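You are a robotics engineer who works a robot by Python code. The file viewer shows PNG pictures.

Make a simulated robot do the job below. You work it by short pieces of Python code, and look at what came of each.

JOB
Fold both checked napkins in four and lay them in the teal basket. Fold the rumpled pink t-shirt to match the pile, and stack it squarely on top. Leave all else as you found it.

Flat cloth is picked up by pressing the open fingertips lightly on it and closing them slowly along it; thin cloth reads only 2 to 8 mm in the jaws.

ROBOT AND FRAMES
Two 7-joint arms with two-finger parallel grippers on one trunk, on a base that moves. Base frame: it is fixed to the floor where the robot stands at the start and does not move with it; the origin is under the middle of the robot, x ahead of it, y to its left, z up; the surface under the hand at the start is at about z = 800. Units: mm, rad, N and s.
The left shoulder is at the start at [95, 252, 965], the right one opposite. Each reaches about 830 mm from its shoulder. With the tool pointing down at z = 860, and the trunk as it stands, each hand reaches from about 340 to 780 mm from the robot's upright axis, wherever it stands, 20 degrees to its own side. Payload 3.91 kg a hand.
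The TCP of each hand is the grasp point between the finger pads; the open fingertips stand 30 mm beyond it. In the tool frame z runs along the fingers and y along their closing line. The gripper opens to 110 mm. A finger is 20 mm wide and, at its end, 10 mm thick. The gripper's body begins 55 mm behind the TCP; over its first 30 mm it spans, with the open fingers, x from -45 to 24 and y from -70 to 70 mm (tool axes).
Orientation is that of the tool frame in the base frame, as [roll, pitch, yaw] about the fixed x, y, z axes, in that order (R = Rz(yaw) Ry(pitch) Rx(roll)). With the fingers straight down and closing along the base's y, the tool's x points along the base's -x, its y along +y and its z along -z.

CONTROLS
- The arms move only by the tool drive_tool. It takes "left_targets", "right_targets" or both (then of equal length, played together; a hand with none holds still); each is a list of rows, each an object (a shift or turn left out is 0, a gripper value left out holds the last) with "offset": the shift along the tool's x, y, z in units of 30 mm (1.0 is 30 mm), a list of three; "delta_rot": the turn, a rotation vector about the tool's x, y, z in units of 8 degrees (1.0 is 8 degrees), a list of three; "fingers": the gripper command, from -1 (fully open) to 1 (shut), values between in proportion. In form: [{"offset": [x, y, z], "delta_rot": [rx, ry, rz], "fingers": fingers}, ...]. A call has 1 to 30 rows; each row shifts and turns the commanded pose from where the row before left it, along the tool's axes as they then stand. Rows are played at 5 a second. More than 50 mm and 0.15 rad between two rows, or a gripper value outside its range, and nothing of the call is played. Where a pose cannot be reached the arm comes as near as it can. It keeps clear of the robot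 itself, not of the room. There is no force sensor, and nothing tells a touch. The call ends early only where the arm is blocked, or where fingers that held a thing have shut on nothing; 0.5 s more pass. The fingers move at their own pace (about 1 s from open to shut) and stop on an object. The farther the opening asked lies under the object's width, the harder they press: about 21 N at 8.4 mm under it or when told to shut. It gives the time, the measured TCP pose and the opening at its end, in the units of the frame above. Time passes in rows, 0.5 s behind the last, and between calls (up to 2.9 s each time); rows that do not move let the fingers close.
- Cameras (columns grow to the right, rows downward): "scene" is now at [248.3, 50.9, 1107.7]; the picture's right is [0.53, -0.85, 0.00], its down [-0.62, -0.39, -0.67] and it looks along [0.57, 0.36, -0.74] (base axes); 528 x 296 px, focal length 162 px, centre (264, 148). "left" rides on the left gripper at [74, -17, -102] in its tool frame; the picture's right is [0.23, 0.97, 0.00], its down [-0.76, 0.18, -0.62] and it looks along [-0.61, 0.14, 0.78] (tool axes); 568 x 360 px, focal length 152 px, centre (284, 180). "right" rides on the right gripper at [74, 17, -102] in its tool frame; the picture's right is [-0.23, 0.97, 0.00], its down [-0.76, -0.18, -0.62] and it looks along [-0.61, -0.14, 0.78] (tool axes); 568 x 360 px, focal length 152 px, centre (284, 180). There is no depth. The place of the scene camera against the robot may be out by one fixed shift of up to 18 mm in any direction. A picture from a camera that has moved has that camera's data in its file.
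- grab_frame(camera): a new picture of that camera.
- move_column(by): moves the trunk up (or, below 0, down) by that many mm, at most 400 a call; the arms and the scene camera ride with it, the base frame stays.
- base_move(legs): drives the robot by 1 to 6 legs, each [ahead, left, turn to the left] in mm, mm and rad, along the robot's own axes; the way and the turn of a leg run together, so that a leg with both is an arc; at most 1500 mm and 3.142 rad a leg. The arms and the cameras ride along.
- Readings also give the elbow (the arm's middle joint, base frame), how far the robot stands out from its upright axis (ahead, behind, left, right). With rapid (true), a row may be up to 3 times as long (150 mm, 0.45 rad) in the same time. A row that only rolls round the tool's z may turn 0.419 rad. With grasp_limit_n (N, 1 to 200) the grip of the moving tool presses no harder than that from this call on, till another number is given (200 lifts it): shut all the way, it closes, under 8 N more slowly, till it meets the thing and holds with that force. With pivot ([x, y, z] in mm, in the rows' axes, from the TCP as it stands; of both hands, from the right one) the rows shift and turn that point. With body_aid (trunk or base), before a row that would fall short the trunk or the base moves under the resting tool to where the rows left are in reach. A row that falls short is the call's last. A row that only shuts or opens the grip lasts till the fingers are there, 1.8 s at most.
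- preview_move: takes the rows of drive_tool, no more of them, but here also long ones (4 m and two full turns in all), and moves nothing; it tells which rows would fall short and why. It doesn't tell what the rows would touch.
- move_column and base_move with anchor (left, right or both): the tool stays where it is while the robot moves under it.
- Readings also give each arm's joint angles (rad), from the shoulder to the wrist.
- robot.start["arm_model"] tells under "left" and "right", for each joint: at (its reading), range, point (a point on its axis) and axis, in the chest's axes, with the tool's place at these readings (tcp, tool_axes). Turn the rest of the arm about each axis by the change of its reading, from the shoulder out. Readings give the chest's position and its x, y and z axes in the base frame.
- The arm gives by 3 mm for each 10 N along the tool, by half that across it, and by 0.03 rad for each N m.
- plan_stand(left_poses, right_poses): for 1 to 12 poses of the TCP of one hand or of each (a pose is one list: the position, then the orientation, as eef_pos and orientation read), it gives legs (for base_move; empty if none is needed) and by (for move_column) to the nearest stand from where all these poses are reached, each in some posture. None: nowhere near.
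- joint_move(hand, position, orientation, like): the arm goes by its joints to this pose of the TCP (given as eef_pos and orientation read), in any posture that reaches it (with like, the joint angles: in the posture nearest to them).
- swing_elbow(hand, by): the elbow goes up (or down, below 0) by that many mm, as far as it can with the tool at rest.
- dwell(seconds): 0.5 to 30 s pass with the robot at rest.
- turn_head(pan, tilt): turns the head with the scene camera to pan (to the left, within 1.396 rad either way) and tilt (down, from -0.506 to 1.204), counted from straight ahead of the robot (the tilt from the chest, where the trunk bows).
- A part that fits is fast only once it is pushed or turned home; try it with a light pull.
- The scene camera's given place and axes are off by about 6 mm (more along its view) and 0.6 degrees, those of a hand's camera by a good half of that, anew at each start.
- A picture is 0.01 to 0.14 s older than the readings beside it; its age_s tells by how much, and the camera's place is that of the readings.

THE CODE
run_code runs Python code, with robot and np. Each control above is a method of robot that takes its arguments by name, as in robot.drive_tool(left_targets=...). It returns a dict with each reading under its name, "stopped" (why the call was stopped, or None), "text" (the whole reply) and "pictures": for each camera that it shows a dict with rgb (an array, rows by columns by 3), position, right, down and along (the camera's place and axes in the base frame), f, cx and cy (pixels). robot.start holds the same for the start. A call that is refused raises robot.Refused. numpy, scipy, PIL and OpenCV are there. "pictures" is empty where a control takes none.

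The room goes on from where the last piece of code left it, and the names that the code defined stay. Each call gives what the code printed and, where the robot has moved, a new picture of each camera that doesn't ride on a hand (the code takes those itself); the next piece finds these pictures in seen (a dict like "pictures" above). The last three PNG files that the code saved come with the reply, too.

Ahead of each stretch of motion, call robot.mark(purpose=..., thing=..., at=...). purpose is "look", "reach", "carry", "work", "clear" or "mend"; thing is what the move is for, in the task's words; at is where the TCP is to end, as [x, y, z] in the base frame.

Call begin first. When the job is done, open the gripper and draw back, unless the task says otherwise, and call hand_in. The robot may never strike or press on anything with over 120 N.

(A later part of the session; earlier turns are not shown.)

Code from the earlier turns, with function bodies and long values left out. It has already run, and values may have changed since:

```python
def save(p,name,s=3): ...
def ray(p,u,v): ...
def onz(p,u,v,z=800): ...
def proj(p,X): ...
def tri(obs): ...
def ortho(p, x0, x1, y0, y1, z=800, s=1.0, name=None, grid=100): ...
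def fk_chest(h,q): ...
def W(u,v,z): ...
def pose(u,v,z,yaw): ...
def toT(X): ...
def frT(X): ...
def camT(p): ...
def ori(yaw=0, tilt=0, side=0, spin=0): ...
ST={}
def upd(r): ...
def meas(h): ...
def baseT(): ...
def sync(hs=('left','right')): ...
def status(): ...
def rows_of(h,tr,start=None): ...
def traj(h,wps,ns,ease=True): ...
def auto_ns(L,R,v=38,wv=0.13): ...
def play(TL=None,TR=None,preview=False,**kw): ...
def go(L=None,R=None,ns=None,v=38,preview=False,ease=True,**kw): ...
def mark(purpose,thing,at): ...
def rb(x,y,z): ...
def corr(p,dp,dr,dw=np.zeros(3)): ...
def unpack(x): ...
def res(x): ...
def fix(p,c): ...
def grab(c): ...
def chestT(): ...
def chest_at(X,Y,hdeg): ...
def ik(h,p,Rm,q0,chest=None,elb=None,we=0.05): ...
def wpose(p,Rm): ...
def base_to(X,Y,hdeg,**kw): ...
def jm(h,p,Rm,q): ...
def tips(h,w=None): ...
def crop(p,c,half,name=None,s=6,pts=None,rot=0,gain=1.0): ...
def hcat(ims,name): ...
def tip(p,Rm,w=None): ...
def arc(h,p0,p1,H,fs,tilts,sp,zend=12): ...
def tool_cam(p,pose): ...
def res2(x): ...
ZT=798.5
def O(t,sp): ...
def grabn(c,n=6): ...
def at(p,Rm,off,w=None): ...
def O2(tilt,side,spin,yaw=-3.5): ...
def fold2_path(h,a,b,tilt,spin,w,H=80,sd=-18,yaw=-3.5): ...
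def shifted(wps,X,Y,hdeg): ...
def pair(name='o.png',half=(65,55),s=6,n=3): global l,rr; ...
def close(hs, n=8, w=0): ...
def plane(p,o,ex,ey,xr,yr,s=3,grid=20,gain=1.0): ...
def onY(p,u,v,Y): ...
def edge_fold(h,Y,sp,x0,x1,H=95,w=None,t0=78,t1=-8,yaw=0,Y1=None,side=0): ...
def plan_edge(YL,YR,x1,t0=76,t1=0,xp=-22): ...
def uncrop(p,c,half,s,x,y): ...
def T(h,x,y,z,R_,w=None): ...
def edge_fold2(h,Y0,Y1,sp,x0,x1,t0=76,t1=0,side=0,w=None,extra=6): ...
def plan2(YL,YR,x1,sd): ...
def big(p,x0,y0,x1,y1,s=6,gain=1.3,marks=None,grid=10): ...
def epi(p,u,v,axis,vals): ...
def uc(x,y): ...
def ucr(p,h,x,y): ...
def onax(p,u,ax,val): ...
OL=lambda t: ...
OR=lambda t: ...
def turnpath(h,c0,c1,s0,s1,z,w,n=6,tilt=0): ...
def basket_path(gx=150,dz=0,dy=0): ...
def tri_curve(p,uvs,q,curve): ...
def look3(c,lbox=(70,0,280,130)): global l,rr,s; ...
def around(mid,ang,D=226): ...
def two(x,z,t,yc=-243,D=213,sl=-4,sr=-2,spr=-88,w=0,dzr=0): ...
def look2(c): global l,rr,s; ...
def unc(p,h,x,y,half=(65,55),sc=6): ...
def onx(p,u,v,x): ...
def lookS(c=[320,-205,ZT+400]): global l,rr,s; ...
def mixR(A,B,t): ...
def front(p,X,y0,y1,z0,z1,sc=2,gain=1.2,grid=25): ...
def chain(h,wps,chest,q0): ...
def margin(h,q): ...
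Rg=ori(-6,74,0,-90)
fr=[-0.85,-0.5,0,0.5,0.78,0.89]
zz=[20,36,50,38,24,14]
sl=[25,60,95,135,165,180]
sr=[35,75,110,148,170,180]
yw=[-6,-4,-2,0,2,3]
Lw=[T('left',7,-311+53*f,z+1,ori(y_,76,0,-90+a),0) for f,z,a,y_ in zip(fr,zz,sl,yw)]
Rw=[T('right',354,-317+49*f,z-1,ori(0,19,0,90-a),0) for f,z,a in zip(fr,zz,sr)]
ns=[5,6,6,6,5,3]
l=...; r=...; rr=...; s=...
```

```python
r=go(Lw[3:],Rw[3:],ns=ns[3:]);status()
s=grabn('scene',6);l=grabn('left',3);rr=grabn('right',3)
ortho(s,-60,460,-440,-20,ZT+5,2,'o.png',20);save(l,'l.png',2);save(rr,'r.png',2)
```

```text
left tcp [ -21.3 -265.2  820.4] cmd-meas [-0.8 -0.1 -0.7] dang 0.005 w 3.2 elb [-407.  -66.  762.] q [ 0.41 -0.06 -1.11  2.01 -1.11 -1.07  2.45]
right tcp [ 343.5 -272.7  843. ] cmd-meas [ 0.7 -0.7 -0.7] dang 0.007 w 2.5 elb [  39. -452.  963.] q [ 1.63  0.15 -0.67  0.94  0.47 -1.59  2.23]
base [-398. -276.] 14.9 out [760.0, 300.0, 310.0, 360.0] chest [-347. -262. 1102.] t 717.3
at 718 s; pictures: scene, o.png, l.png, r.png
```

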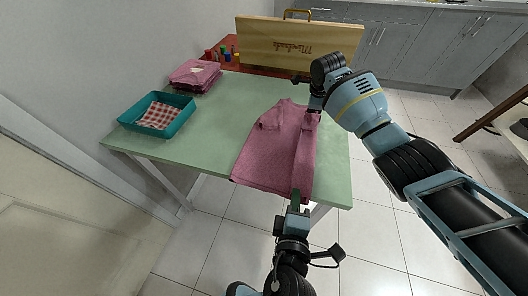

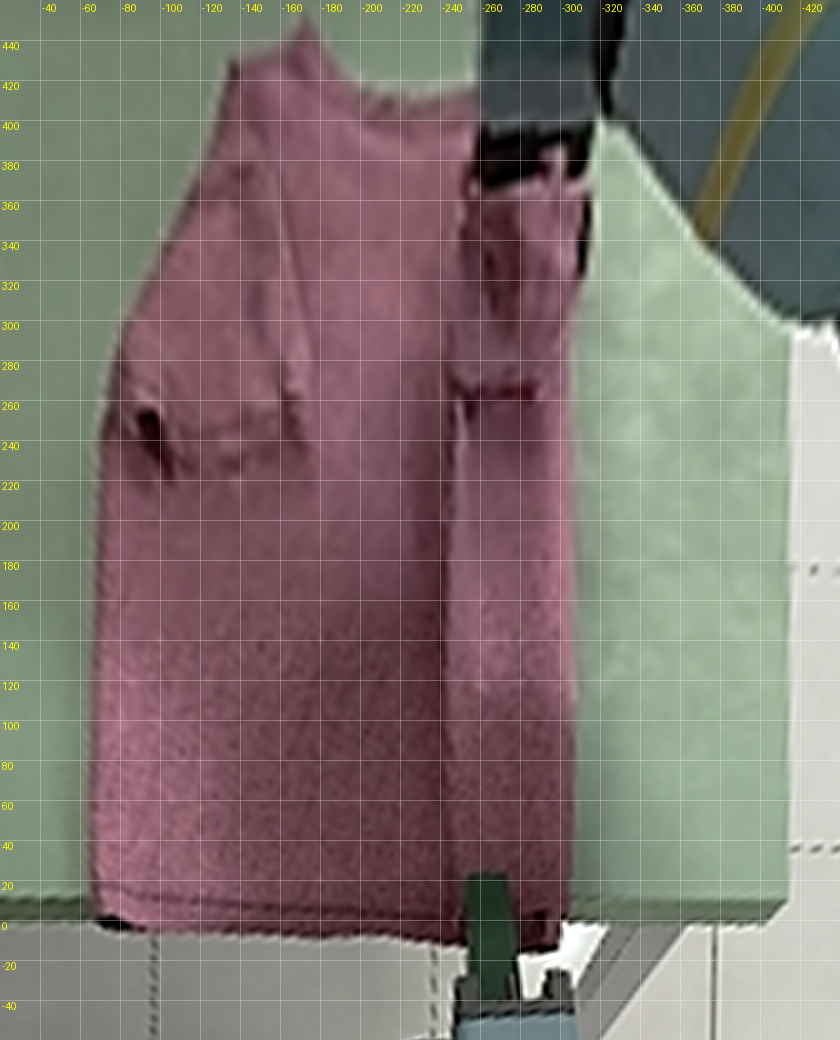

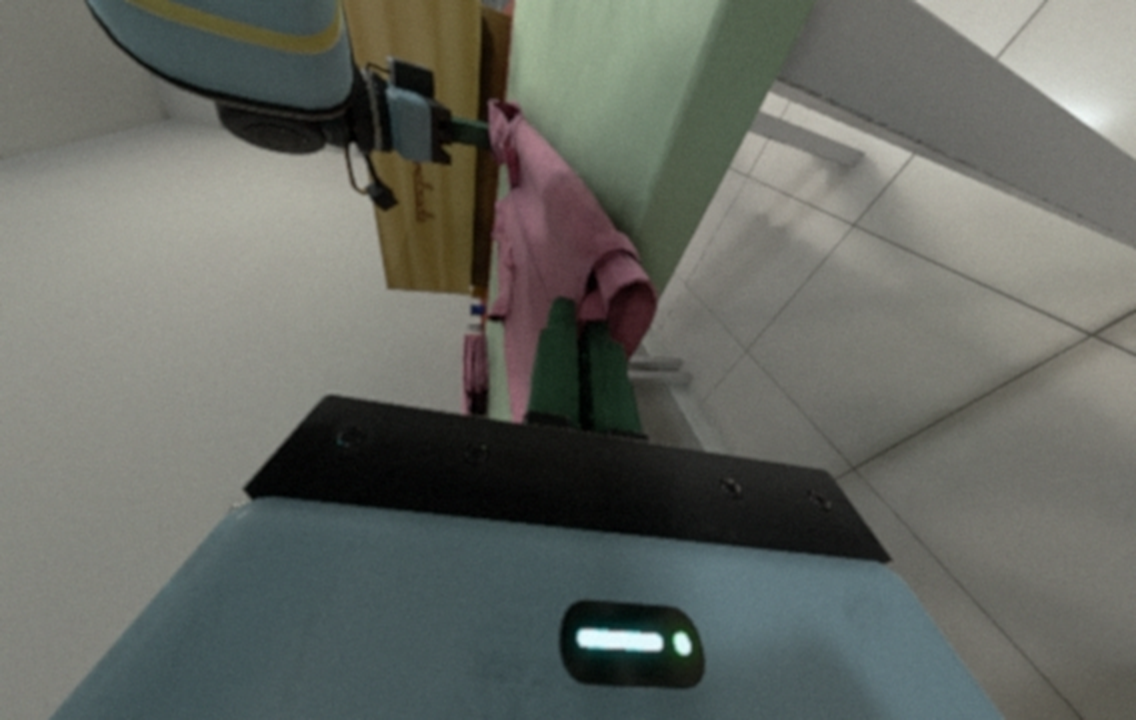

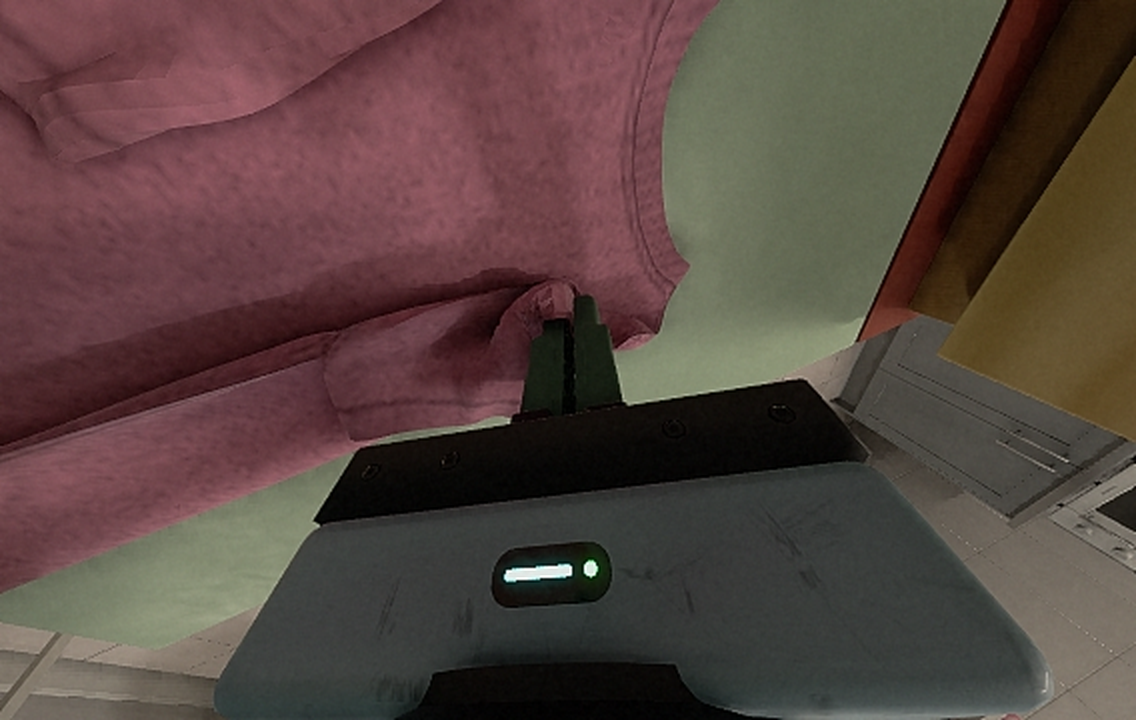

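```python
s=grabn('scene',10)
hcat([big(s,275,90,330,150,s=12,gain=1.3,grid=5),big(l,225,35,275,115,s=9,gain=1.5)],'l.png')
hcat([ortho(rr,180,480,-340,-100,ZT+3,3,None,20),ortho(s,180,480,-340,-100,ZT+3,3,None,20)],'o.png');
```

```text
at 718 s; pictures: l.png, o.png
```

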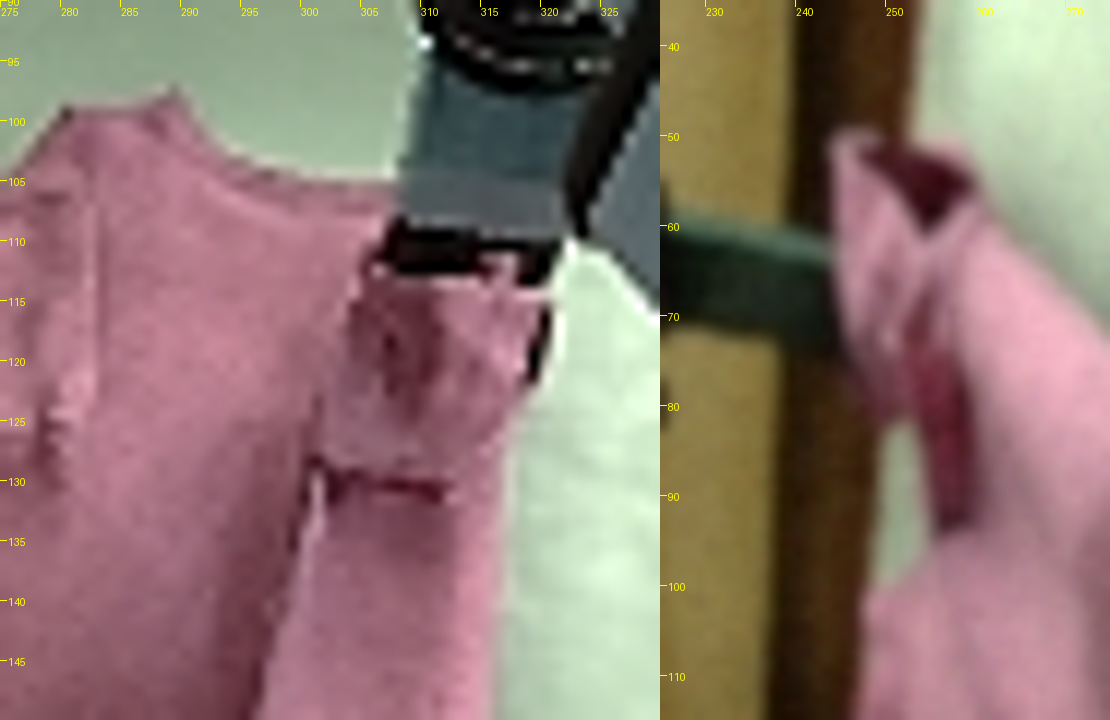

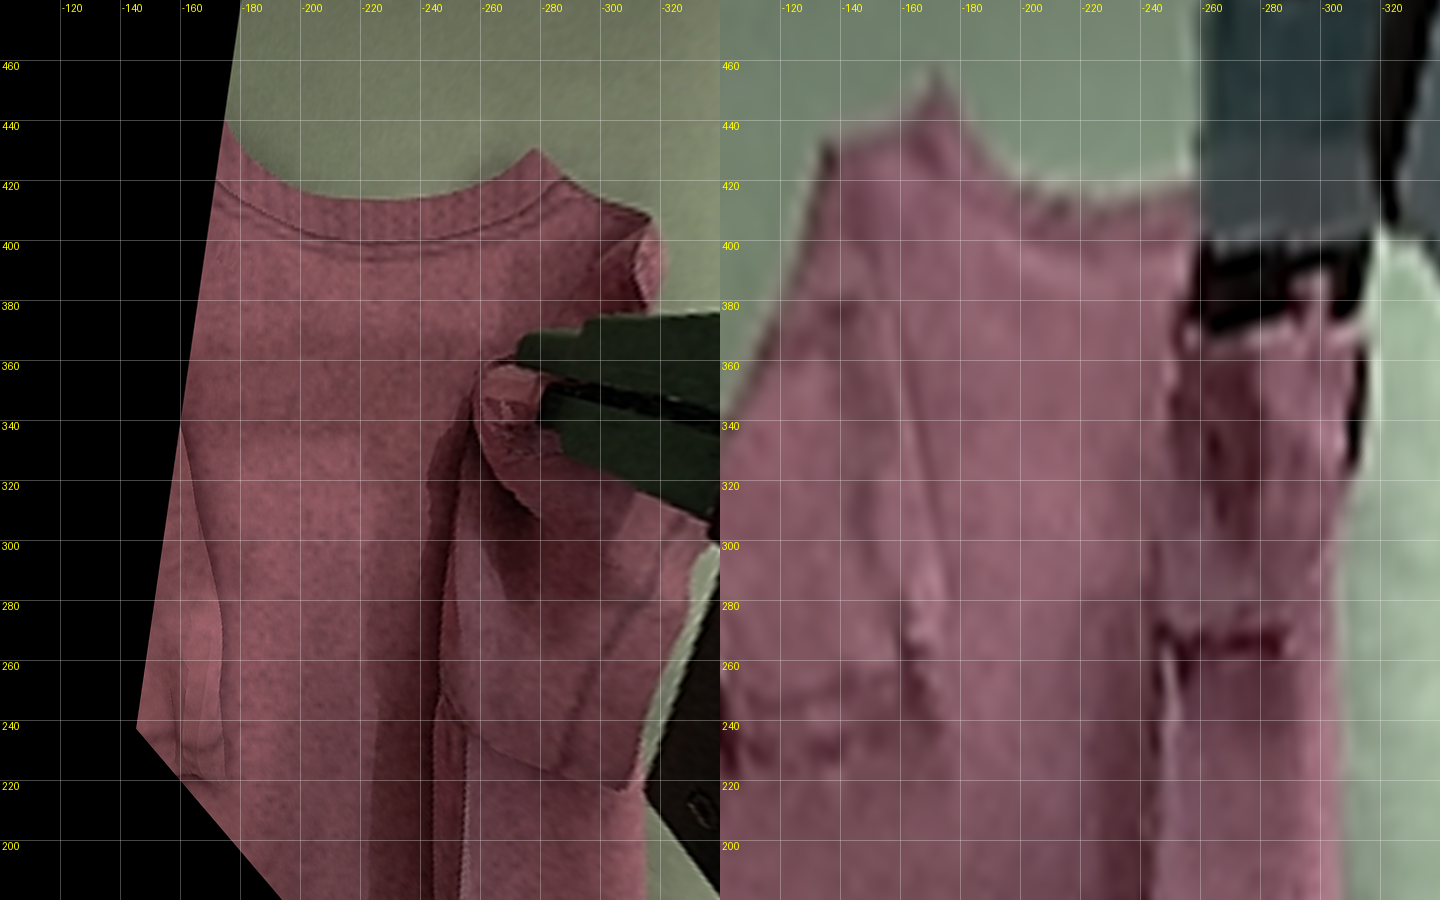

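```python
Rr=ori(0,19,0,-90)
r=go([T('left',7,-275,15,ori(2,76,0,90),0)],[T('right',355,-282,13,Rr,0)],ns=[3])
mark('clear','t-shirt shoulder',[330,-290,900])
Rw=[T('right',355,-282,12.5,Rr,15),T('right',376,-282,13,ori(0,23,0,-90),15),T('right',368,-284,55,ori(0,22,0,-88),24),T('right',320,-300,85,ori(0,12,0,-60),36)]
r=go(None,Rw,ns=[3,4,3,5],preview=True)
if 'every row' in r['text']:
    r=go(None,Rw,ns=[3,4,3,5]);status()
    s=grabn('scene',8);l=grabn('left',3);rr=grabn('right',3)
    hcat([big(s,275,90,330,150,s=12,gain=1.3,grid=5),big(l,225,35,275,115,s=9,gain=1.5)],'l.png');save(rr,'r.png',2)
    hcat([ortho(rr,180,480,-360,-120,ZT+10,3,None,20),ortho(s,180,480,-360,-120,ZT+10,3,None,20)],'o.png');
```

```text
PREVIEW every row is in reach
left tcp [ -21.9 -275.7  820. ] cmd-meas [-0.2 -0.3 -0.3] dang 0.004 w 3.2 elb [-406.  -70.  764.] q [ 0.41 -0.07 -1.13  1.99 -1.12 -1.06  2.45]
right tcp [ 313.4 -299.9  915.2] cmd-meas [ 0.3 -0.1  0. ] dang 0.004 w 37.0 elb [  52. -484.  990.] q [ 1.71  0.25 -0.69  1.11  0.67 -1.85  1.76]
base [-398. -276.] 14.9 out [730.0, 300.0, 310.0, 400.0] chest [-347. -263. 1103.] t 728.8
at 729 s; pictures: scene, l.png, r.png, o.png
```

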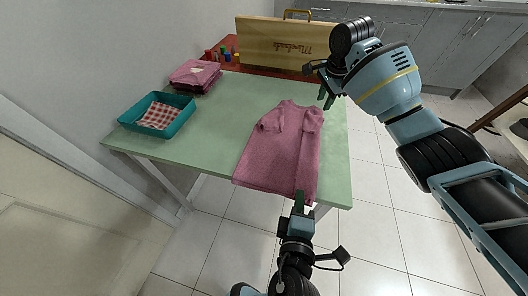

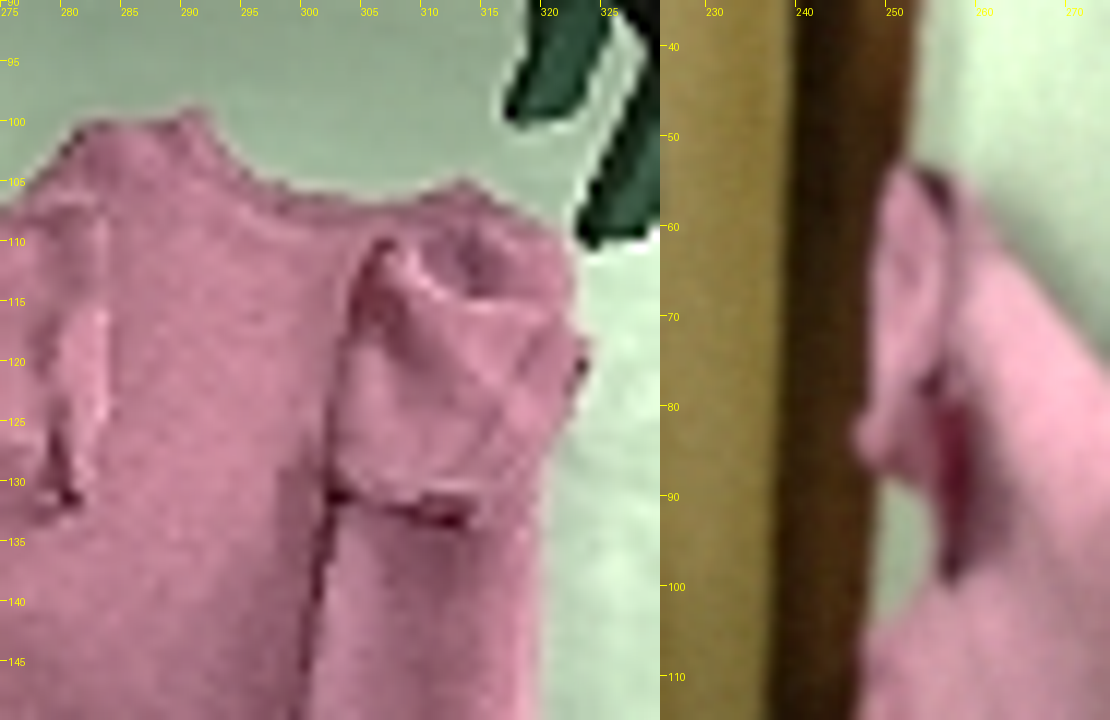

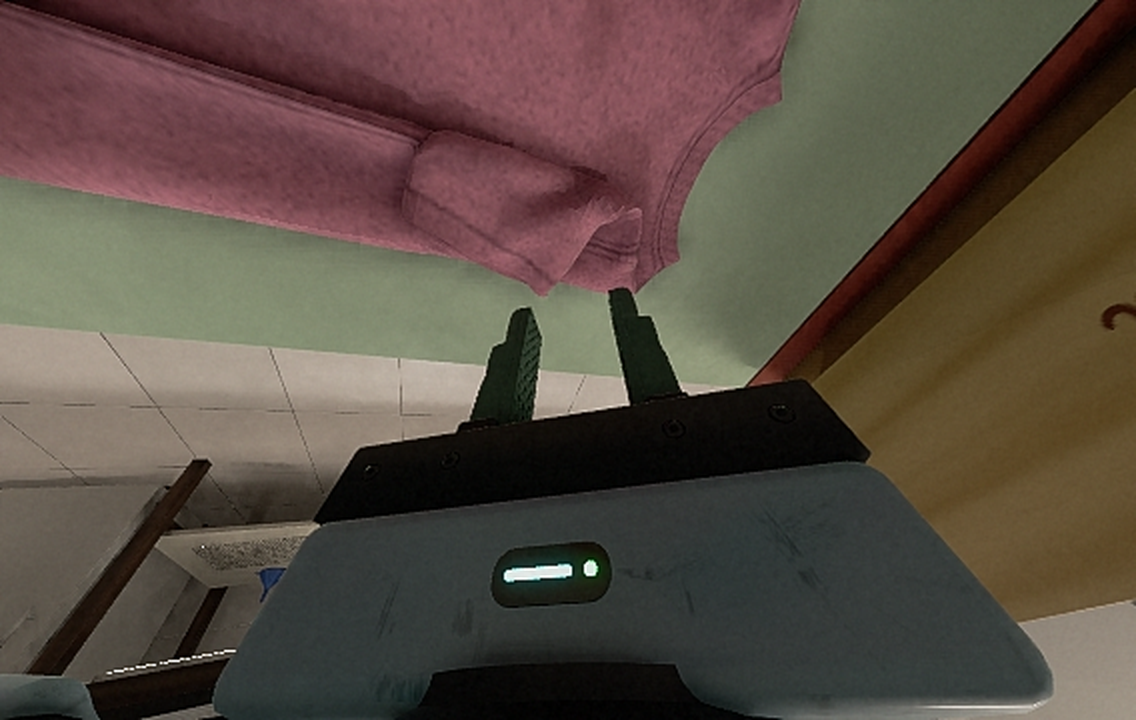

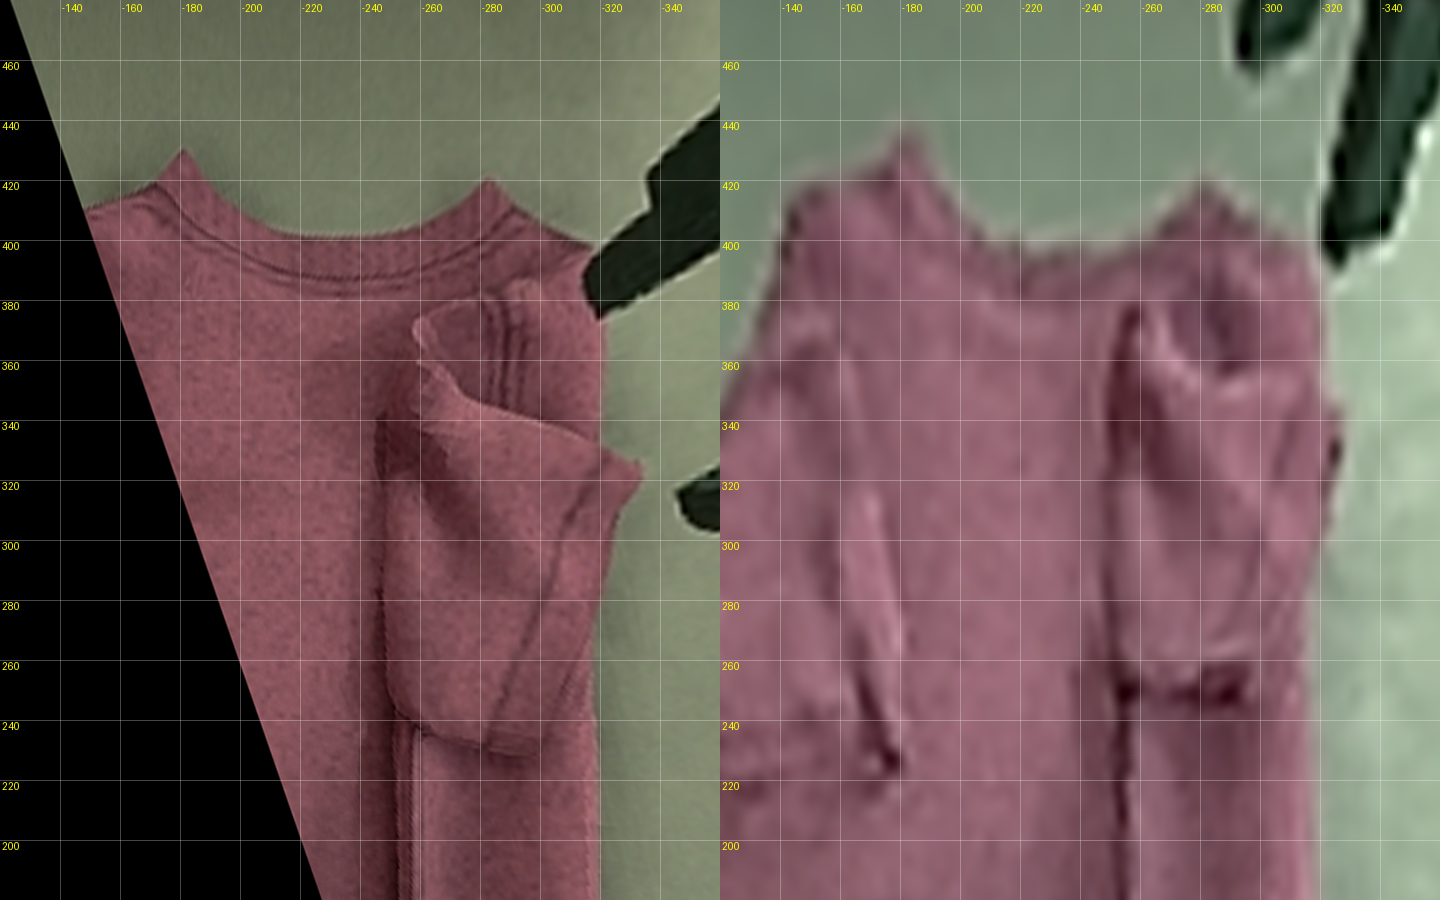

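```python
big(rr,170,50,350,170,s=8,gain=1.5).save('r.png')
for n,obs in {'cufftop':[(rr,272,147),(s,324,119)],'cuffbot':[(rr,203,110),(s,314,131.5)],'peak':[(rr,305,104),(s,307.5,110)],'armpit':[(rr,213,68),(s,303,131)]}.items():
    X,e=tri(obs);print(n,(X-[0,0,ZT]).round(1),e)
for u,v in((250,53),(258,55),(249,70),(247,83),(256,78),(257,99),(262,85),(262,58),(270,70)):
    print((u,v),[ (onx(l,u,v,x)-[0,0,ZT]).round() for x in (240,330)])
```

```text
cufftop [ 318.8 -322.8   26.6] [array([-0. , -0.3]), array([ 0.1, -0. ])]
cuffbot [ 234.4 -290.3   34.1] [array([-0.1, -0.7]), array([ 0.2, -0. ])]
peak [ 338.6 -256.6   39.3] [array([ 0.1, -0.5]), array([0.1, 0. ])]
armpit [ 241.5 -253.6   19.4] [array([0. , 0.3]), array([-0.1,  0. ])]
(250, 53) [array([ 240., -334.,   39.]), array([ 330., -329.,   33.])]
(258, 55) [array([ 240., -335.,   26.]), array([ 330., -330.,   16.])]
(249, 70) [array([ 240., -309.,   39.]), array([ 330., -298.,   33.])]
(247, 83) [array([ 240., -288.,   41.]), array([ 330., -271.,   36.])]
(256, 78) [array([ 240., -300.,   25.]), array([ 330., -285.,   15.])]
(257, 99) [array([ 240., -263.,   19.]), array([ 330., -240.,    8.])]
(262, 85) [array([ 240., -290.,   12.]), array([ 330., -274.,   -1.])]
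(262, 58) [array([ 240., -332.,   18.]), array([ 330., -326.,    6.])]
(270, 70) [array([ 240., -317.,    1.]), array([ 330., -308.,  -15.])]
at 729 s; pictures: r.png
```

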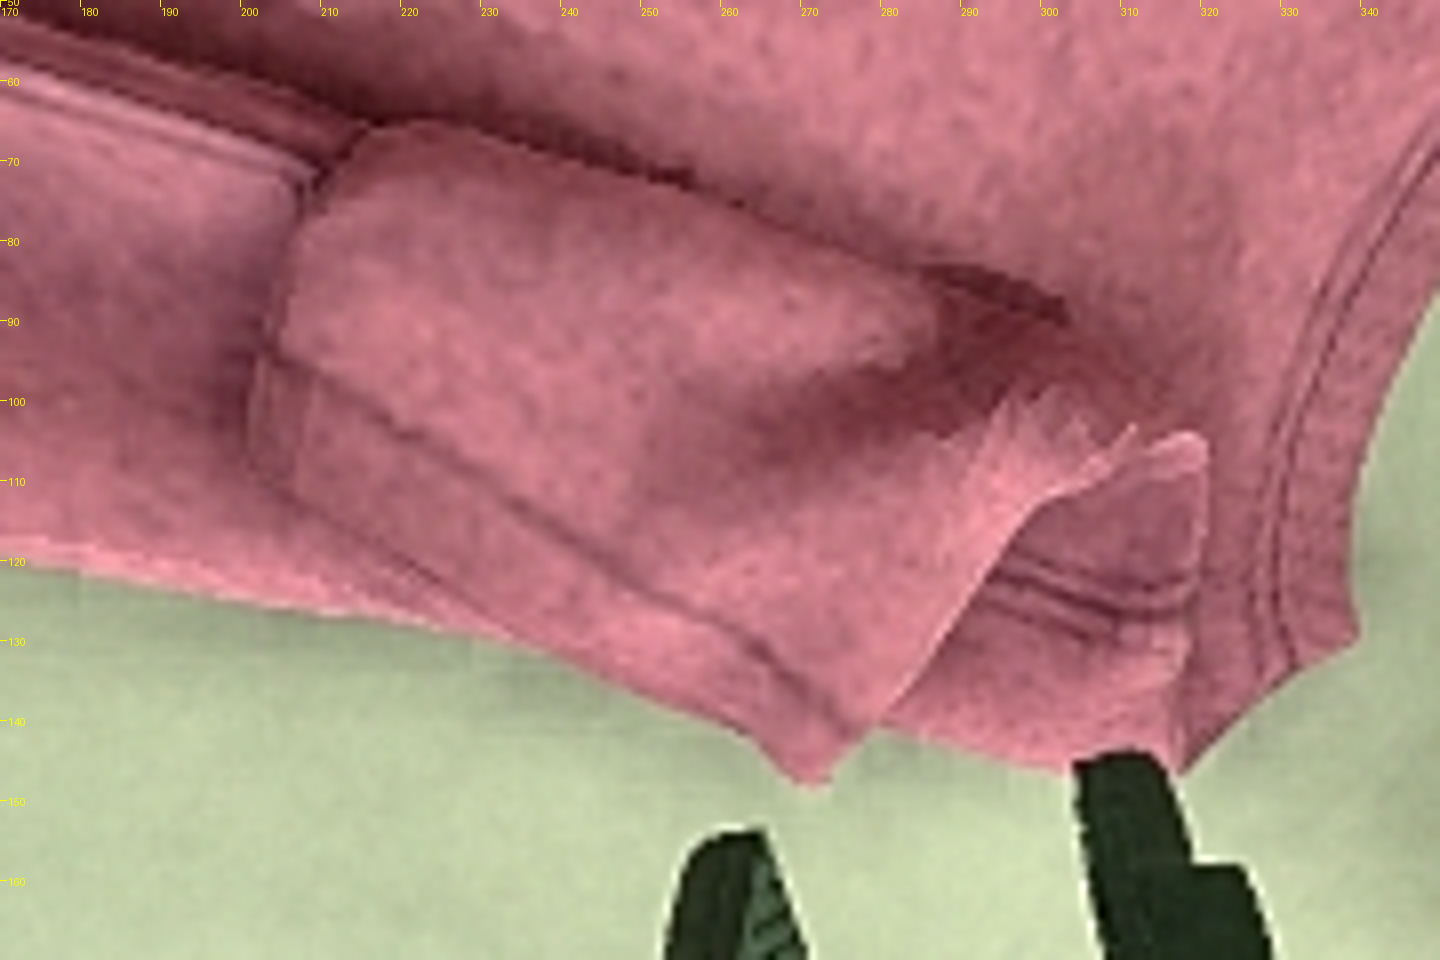

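```python
Rs=ori(0,8,15,-90)
Rw=[T('right',292,-352,45,Rs,36),T('right',290,-348,18,Rs,36),T('right',290,-290,19,Rs,36),T('right',290,-245,20,ori(0,8,8,-90),36),T('right',290,-200,17,ori(0,8,0,-90),36),T('right',280,-195,75,ori(0,8,0,-80),36)]
ns=[4,3,6,5,5,4]
r=go(None,Rw,ns=ns,preview=True)
if 'every row' in r['text']:
    mark('work','t-shirt sleeve, turned onto the back',[286,-200,848])
    r=go(None,Rw,ns=ns);status()
    s=grabn('scene',8);l=grabn('left',3);rr=grabn('right',3)
    save(rr,'r.png',2);save(l,'l.png',2)
    hcat([ortho(rr,100,460,-360,-40,ZT+8,2,None,20),ortho(s,-40,460,-360,-40,ZT+8,2,None,20)],'o.png');
```

```text
PREVIEW every row is in reach
left tcp [ -22.  -275.8  820. ] cmd-meas [-0.1 -0.2 -0.3] dang 0.004 w 3.2 elb [-406.  -70.  763.] q [ 0.41 -0.07 -1.13  1.99 -1.12 -1.06  2.45]
right tcp [ 275.4 -195.2  905.8] cmd-meas [ 0.5  0.2 -0.2] dang 0.005 w 33.8 elb [  39. -401.  998.] q [ 1.74  0.   -0.68  0.94  0.58 -1.86  2.2 ]
base [-398. -276.] 14.9 out [720.0, 300.0, 310.0, 320.0] chest [-347. -263. 1103.] t 734.7
at 735 s; pictures: scene, r.png, l.png, o.png
```

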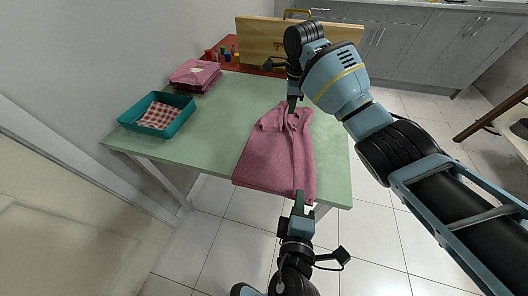

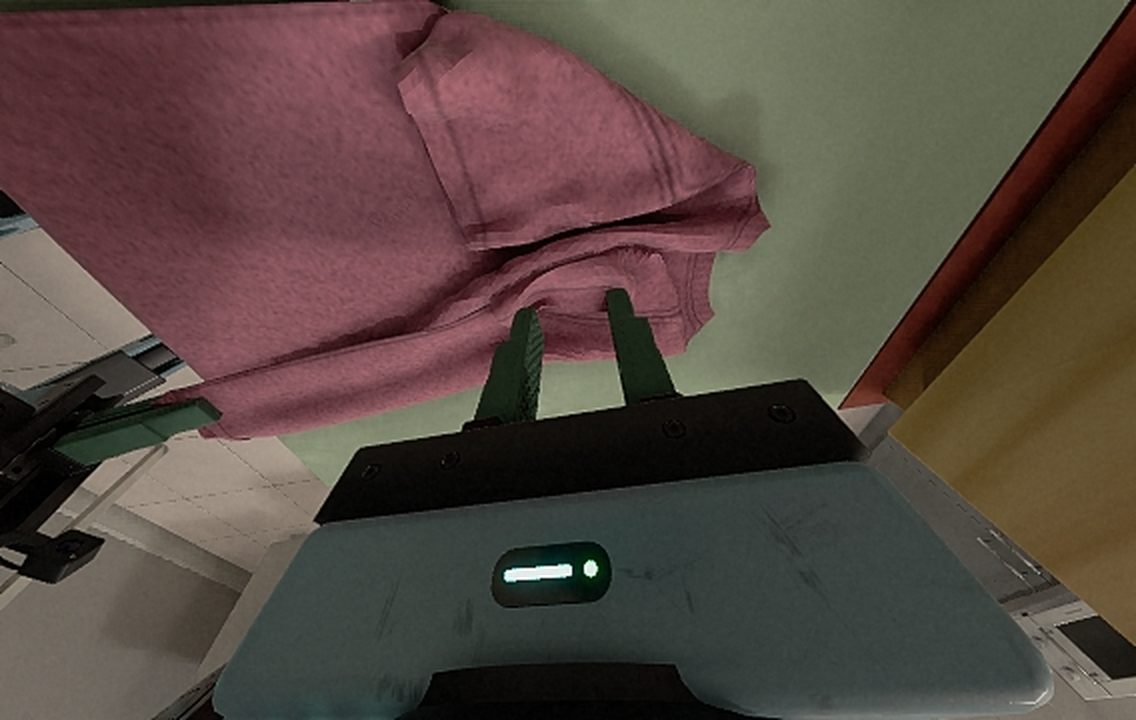

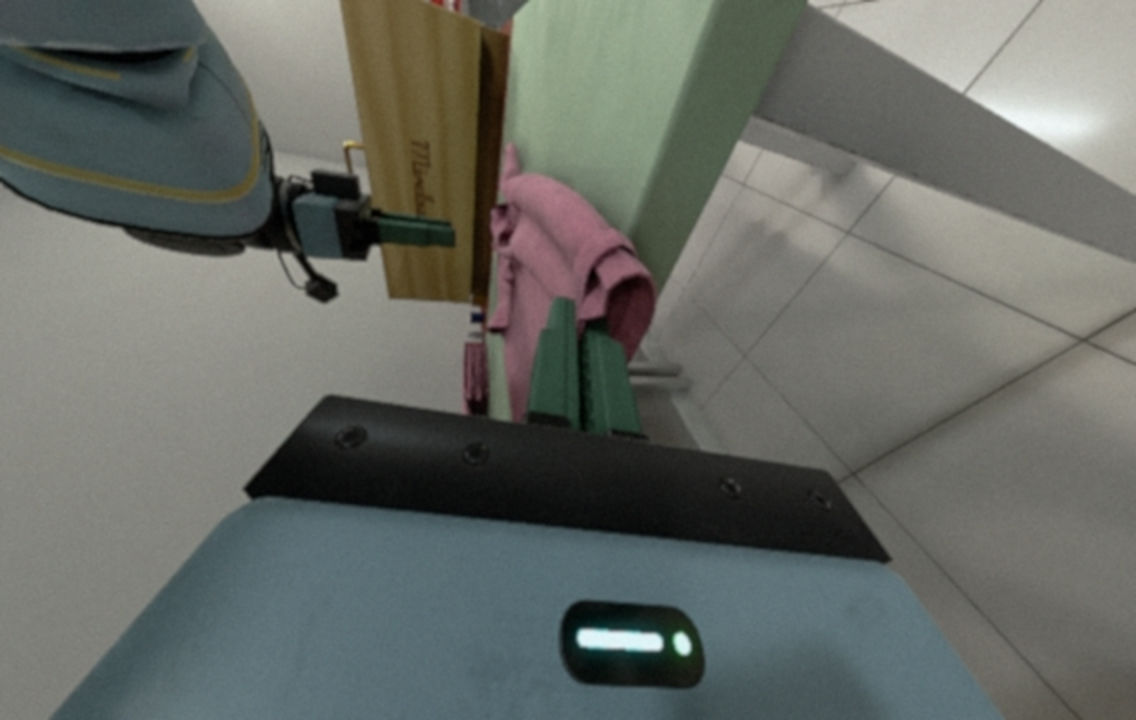

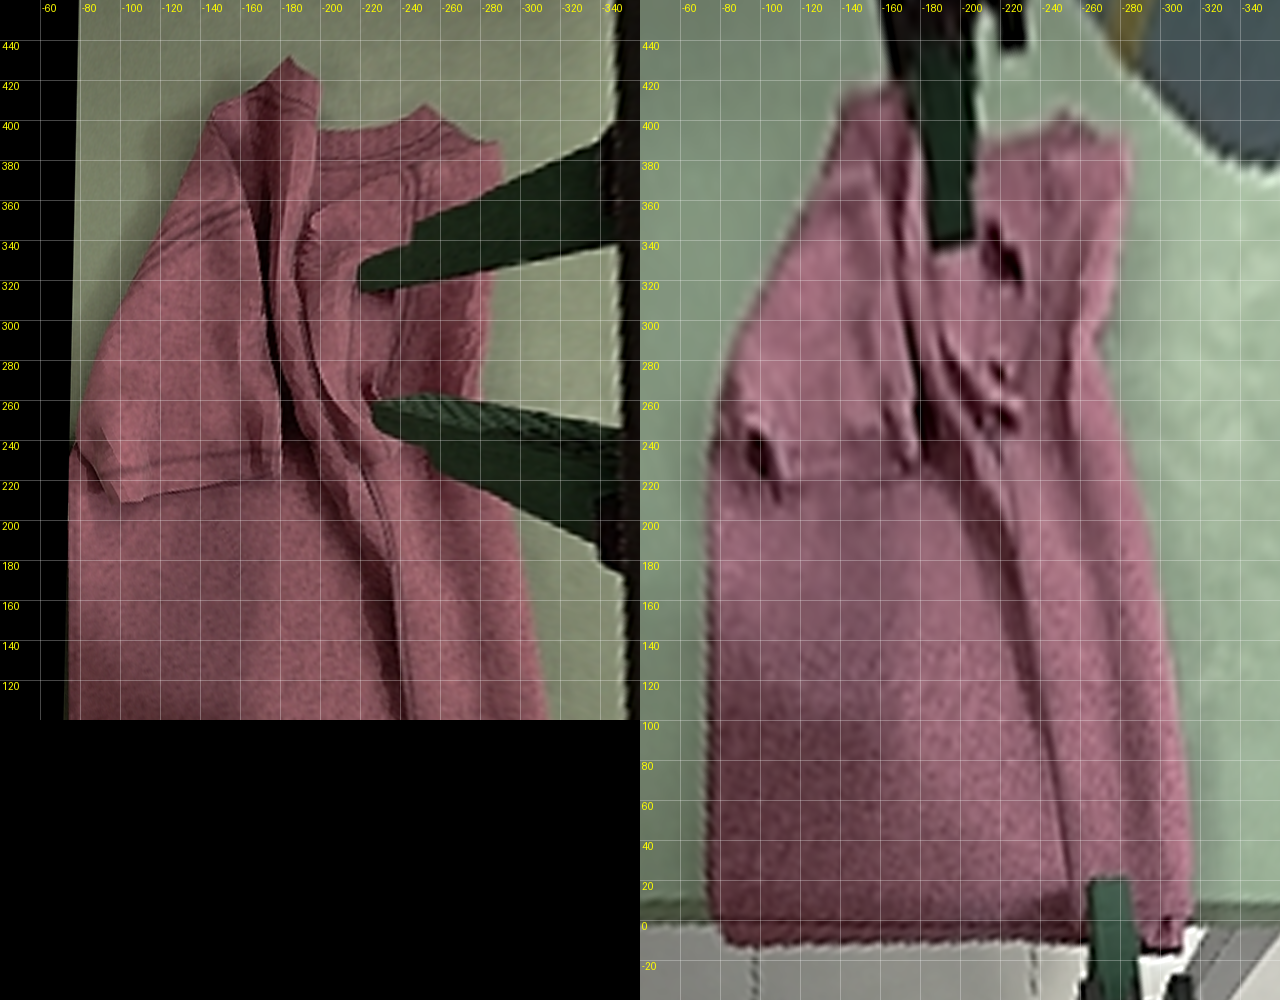

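```python
hcat([big(rr,200,90,400,210,s=6,gain=1.5)],'r.png')
big(s,260,92,330,160,s=14,gain=1.3,grid=5).save('s.png')
```

```text
at 735 s; pictures: r.png, s.png
```

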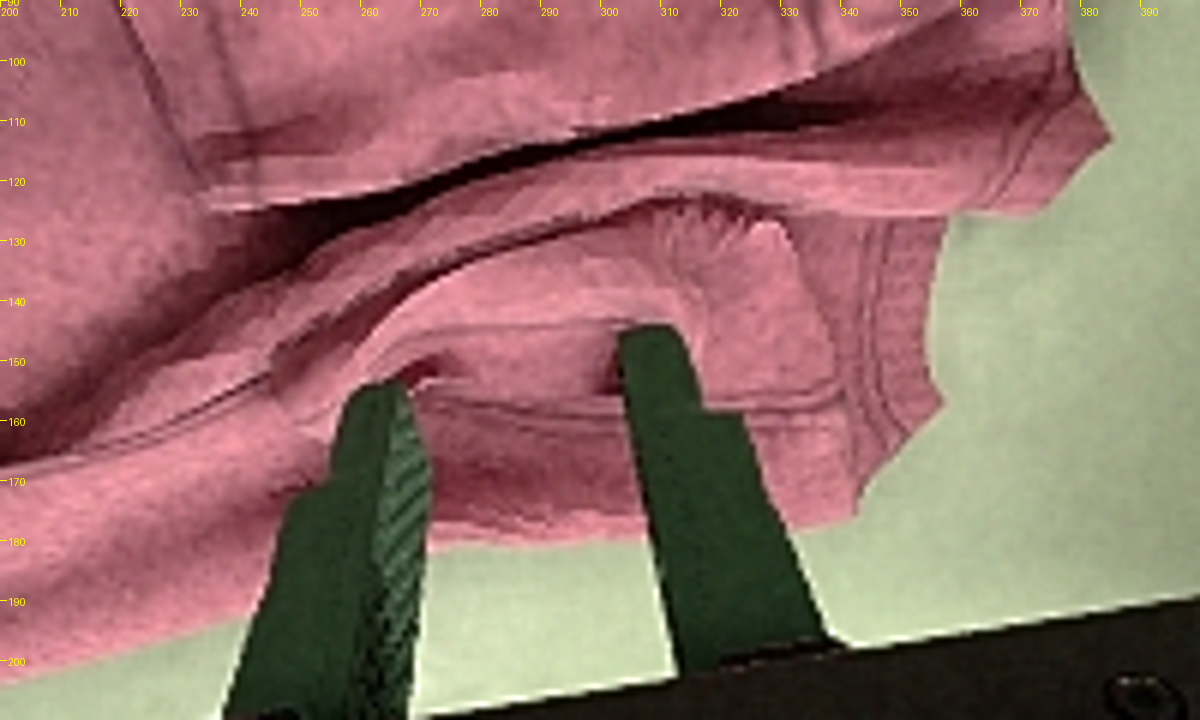

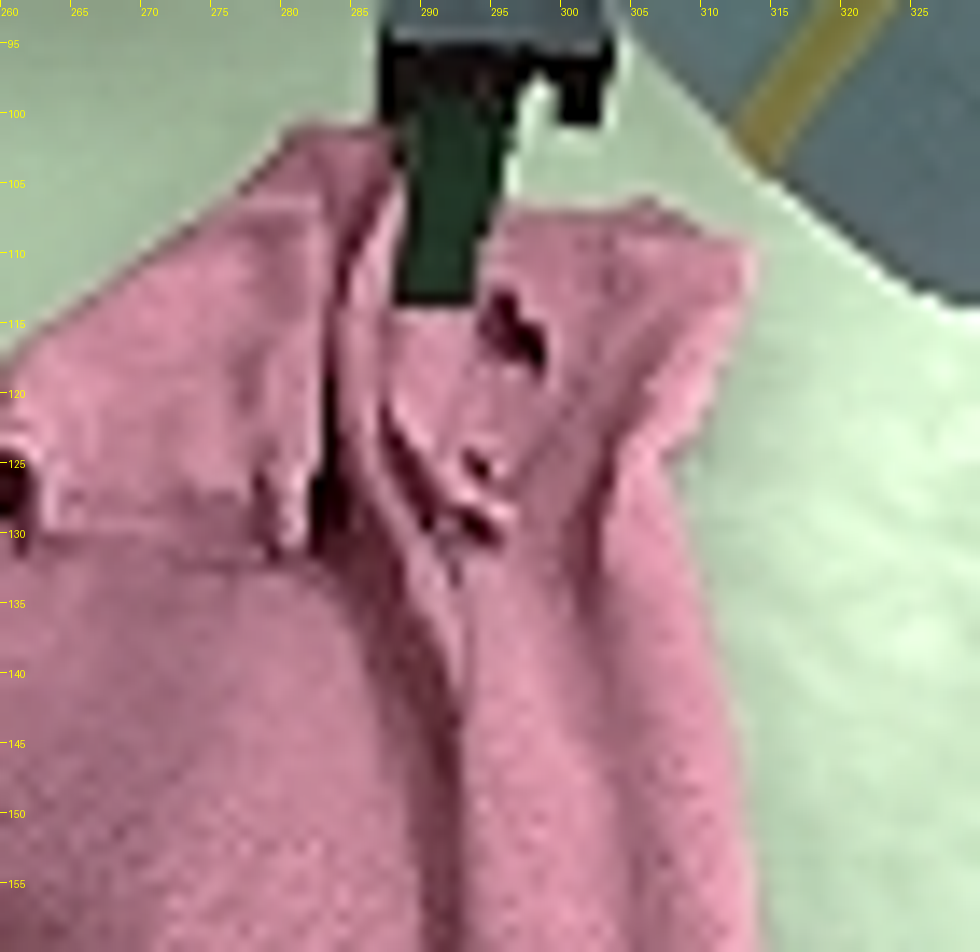

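```python
Ra=ori(-6,2,0,-90);Rb=ori(1,2,0,-90)
Rw=[T('right',305,-262,40,Ra,62),T('right',305,-264,2.5,Ra,62),T('right',305,-264.3,2.2,Ra,62),T('right',311,-309,2.2,Rb,62),T('right',311,-309,2.6,Rb,62),T('right',305,-305,40,Rb,62),T('right',285,-285,85,ori(0,8,0,-75),40)]
ns=[5,5,1,9,1,3,4]
r=go(None,Rw,ns=ns,preview=True)
if 'every row' in r['text']:
    mark('mend','t-shirt, right side drawn out flat',[310,-309,833])
    r=go(None,Rw,ns=ns);status()
    s=grabn('scene',8);l=grabn('left',3);rr=grabn('right',3)
    big(rr,150,20,400,200,s=5,gain=1.5).save('r.png')
    hcat([ortho(rr,100,460,-360,-40,ZT+8,2,None,20),ortho(s,-40,460,-360,-40,ZT+8,2,None,20)],'o.png');
```

```text
PREVIEW every row is in reach
left tcp [ -22.  -275.8  820.1] cmd-meas [-0.1 -0.2 -0.4] dang 0.004 w 3.2 elb [-406.  -70.  763.] q [ 0.41 -0.07 -1.13  1.99 -1.12 -1.06  2.44]
right tcp [ 280.  -284.6  915.3] cmd-meas [ 0.8 -0.4  0.3] dang 0.003 w 39.8 elb [  45. -472.  974.] q [ 1.66  0.21 -0.62  1.2   0.64 -1.98  2.06]
base [-398. -276.] 14.9 out [700.0, 300.0, 310.0, 380.0] chest [-347. -262. 1103.] t 740.9
at 741 s; pictures: scene, r.png, o.png
```

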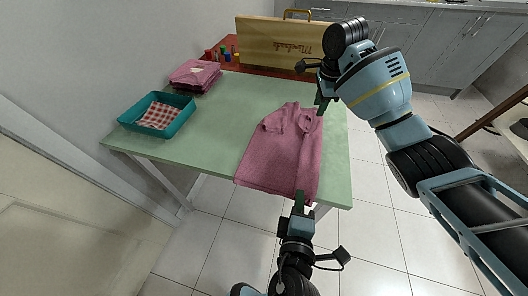

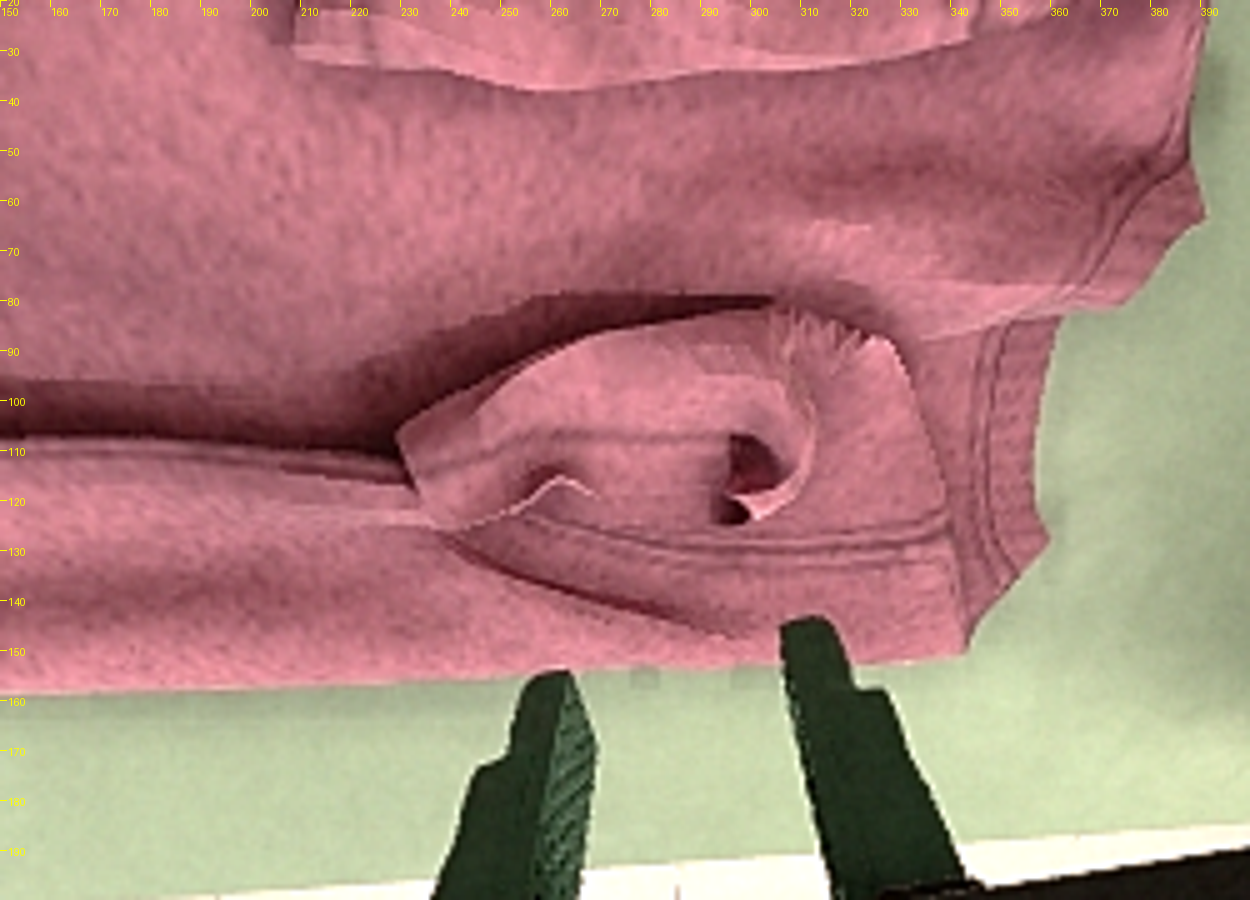

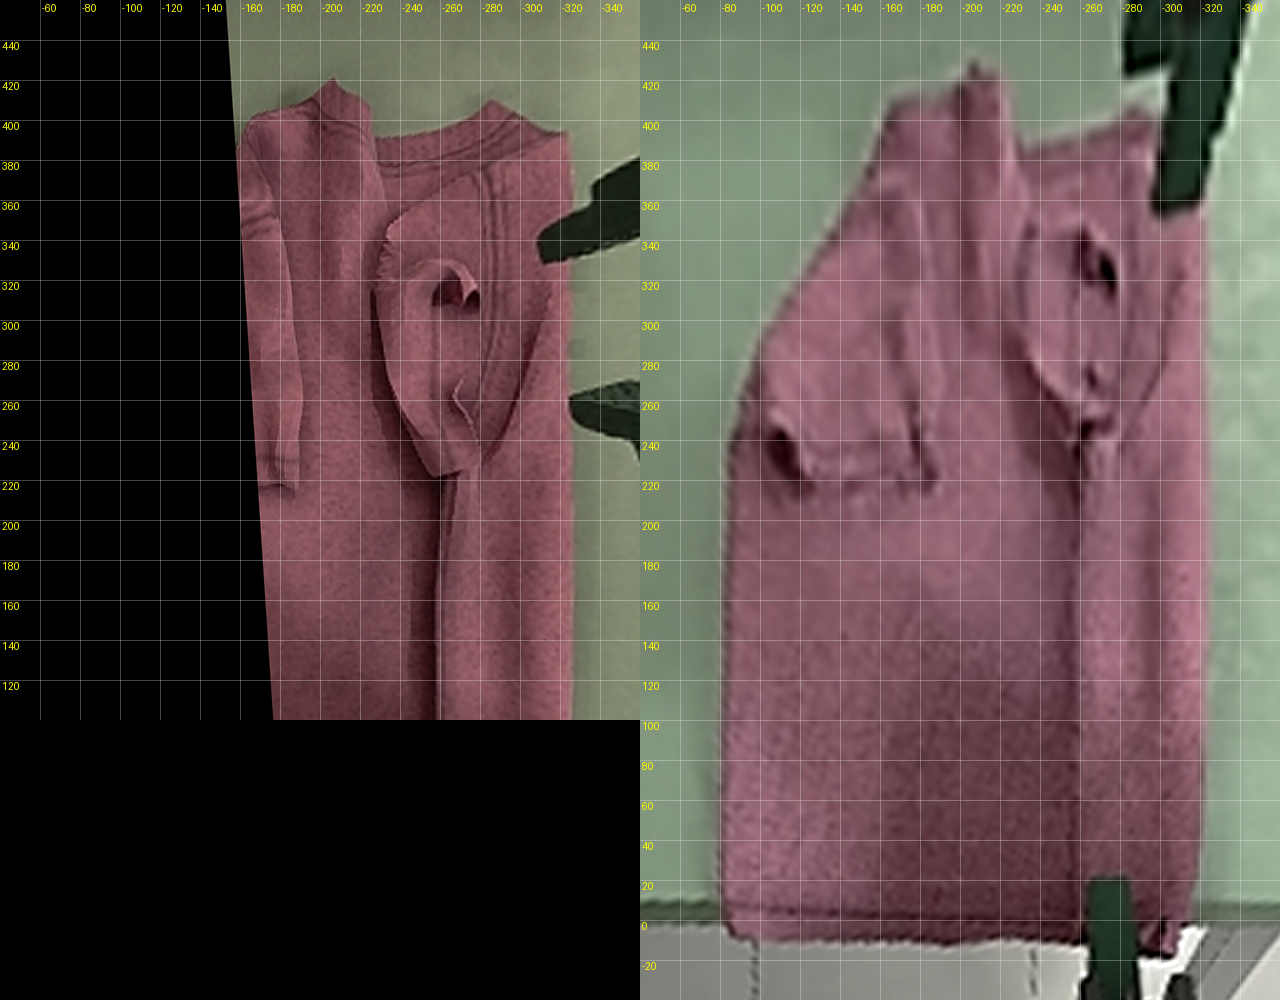

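```python
Rp=ori(0,22,0,0)
zc=2.0+3.2
Rw=[T('right',380,-222,48,Rp,68),T('right',386,-222,zc-1.5,Rp,68),T('right',386,-222,zc-1.8,Rp,68),T('right',388,-208,zc-1.8,Rp,96),T('right',388,-208,zc-1.6,Rp,96),T('right',380,-210,45,Rp,96),T('right',320,-245,85,ori(0,12,0,0),50)]
ns=[8,5,1,7,2,3,5]
r=go(None,Rw,ns=ns,preview=True)
if 'every row' in r['text']:
    mark('mend','t-shirt, pleat at the collar spread',[377,-208,832])
    r=go(None,Rw,ns=ns);status()
    s=grabn('scene',8);l=grabn('left',3);rr=grabn('right',3)
    big(rr,150,20,400,200,s=5,gain=1.5).save('r.png')
    hcat([ortho(rr,100,460,-360,-40,ZT+8,2,None,20),ortho(s,-40,460,-360,-40,ZT+8,2,None,20)],'o.png');
```

```text
PREVIEW right hand would fall short: row 10, 11, 12 (row 10: the arm is stretched; short by 4.0 mm and 0.0 rad; another posture of the arm reaches the last pose; with body_aid the robot looks for a place from which the rows are in reach)
at 741 s; pictures: scene
```

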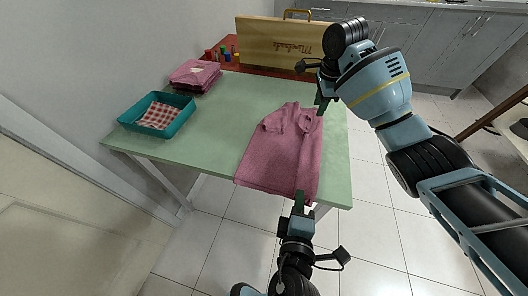

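```python
Rp=ori(0,31,0,0)
zc=2.0+4.2
Rw=[T('right',378,-222,50,Rp,68),T('right',386,-222,zc-1.8,Rp,68),T('right',386,-222,zc-2.1,Rp,68),T('right',388,-208,zc-2.1,Rp,96),T('right',388,-208,zc-1.9,Rp,96),T('right',378,-210,45,Rp,96),T('right',320,-245,85,ori(0,12,0,0),50)]
r=go(None,Rw,ns=ns,preview=True)
if 'every row' in r['text']:
    mark('mend','t-shirt, pleat at the collar spread',[373,-208,832])
    r=go(None,Rw,ns=ns);status()
    s=grabn('scene',8);l=grabn('left',3);rr=grabn('right',3)
    big(rr,150,20,400,200,s=5,gain=1.5).save('r.png')
    hcat([ortho(rr,100,460,-360,-40,ZT+8,2,None,20),ortho(s,-40,460,-360,-40,ZT+8,2,None,20)],'o.png');
```

```text
PREVIEW every row is in reach
Traceback (most recent call last):
  File "code238", line 7, in <module>
    r=go(None,Rw,ns=ns);status()
  File "code7", line 86, in go
    return play(traj('left',L,ns,ease) if L else None,traj('right',R,ns,ease) if R else None,preview,**kw)
  File "code7", line 78, in play
    r=upd(robot.drive_tool(**a,**kw))
          ~~~~~~~~~~~~~~~~^^^^^^^^^^
Refused: row 1 steps farther than a row can; nothing moved
at 741 s; pictures: scene
```

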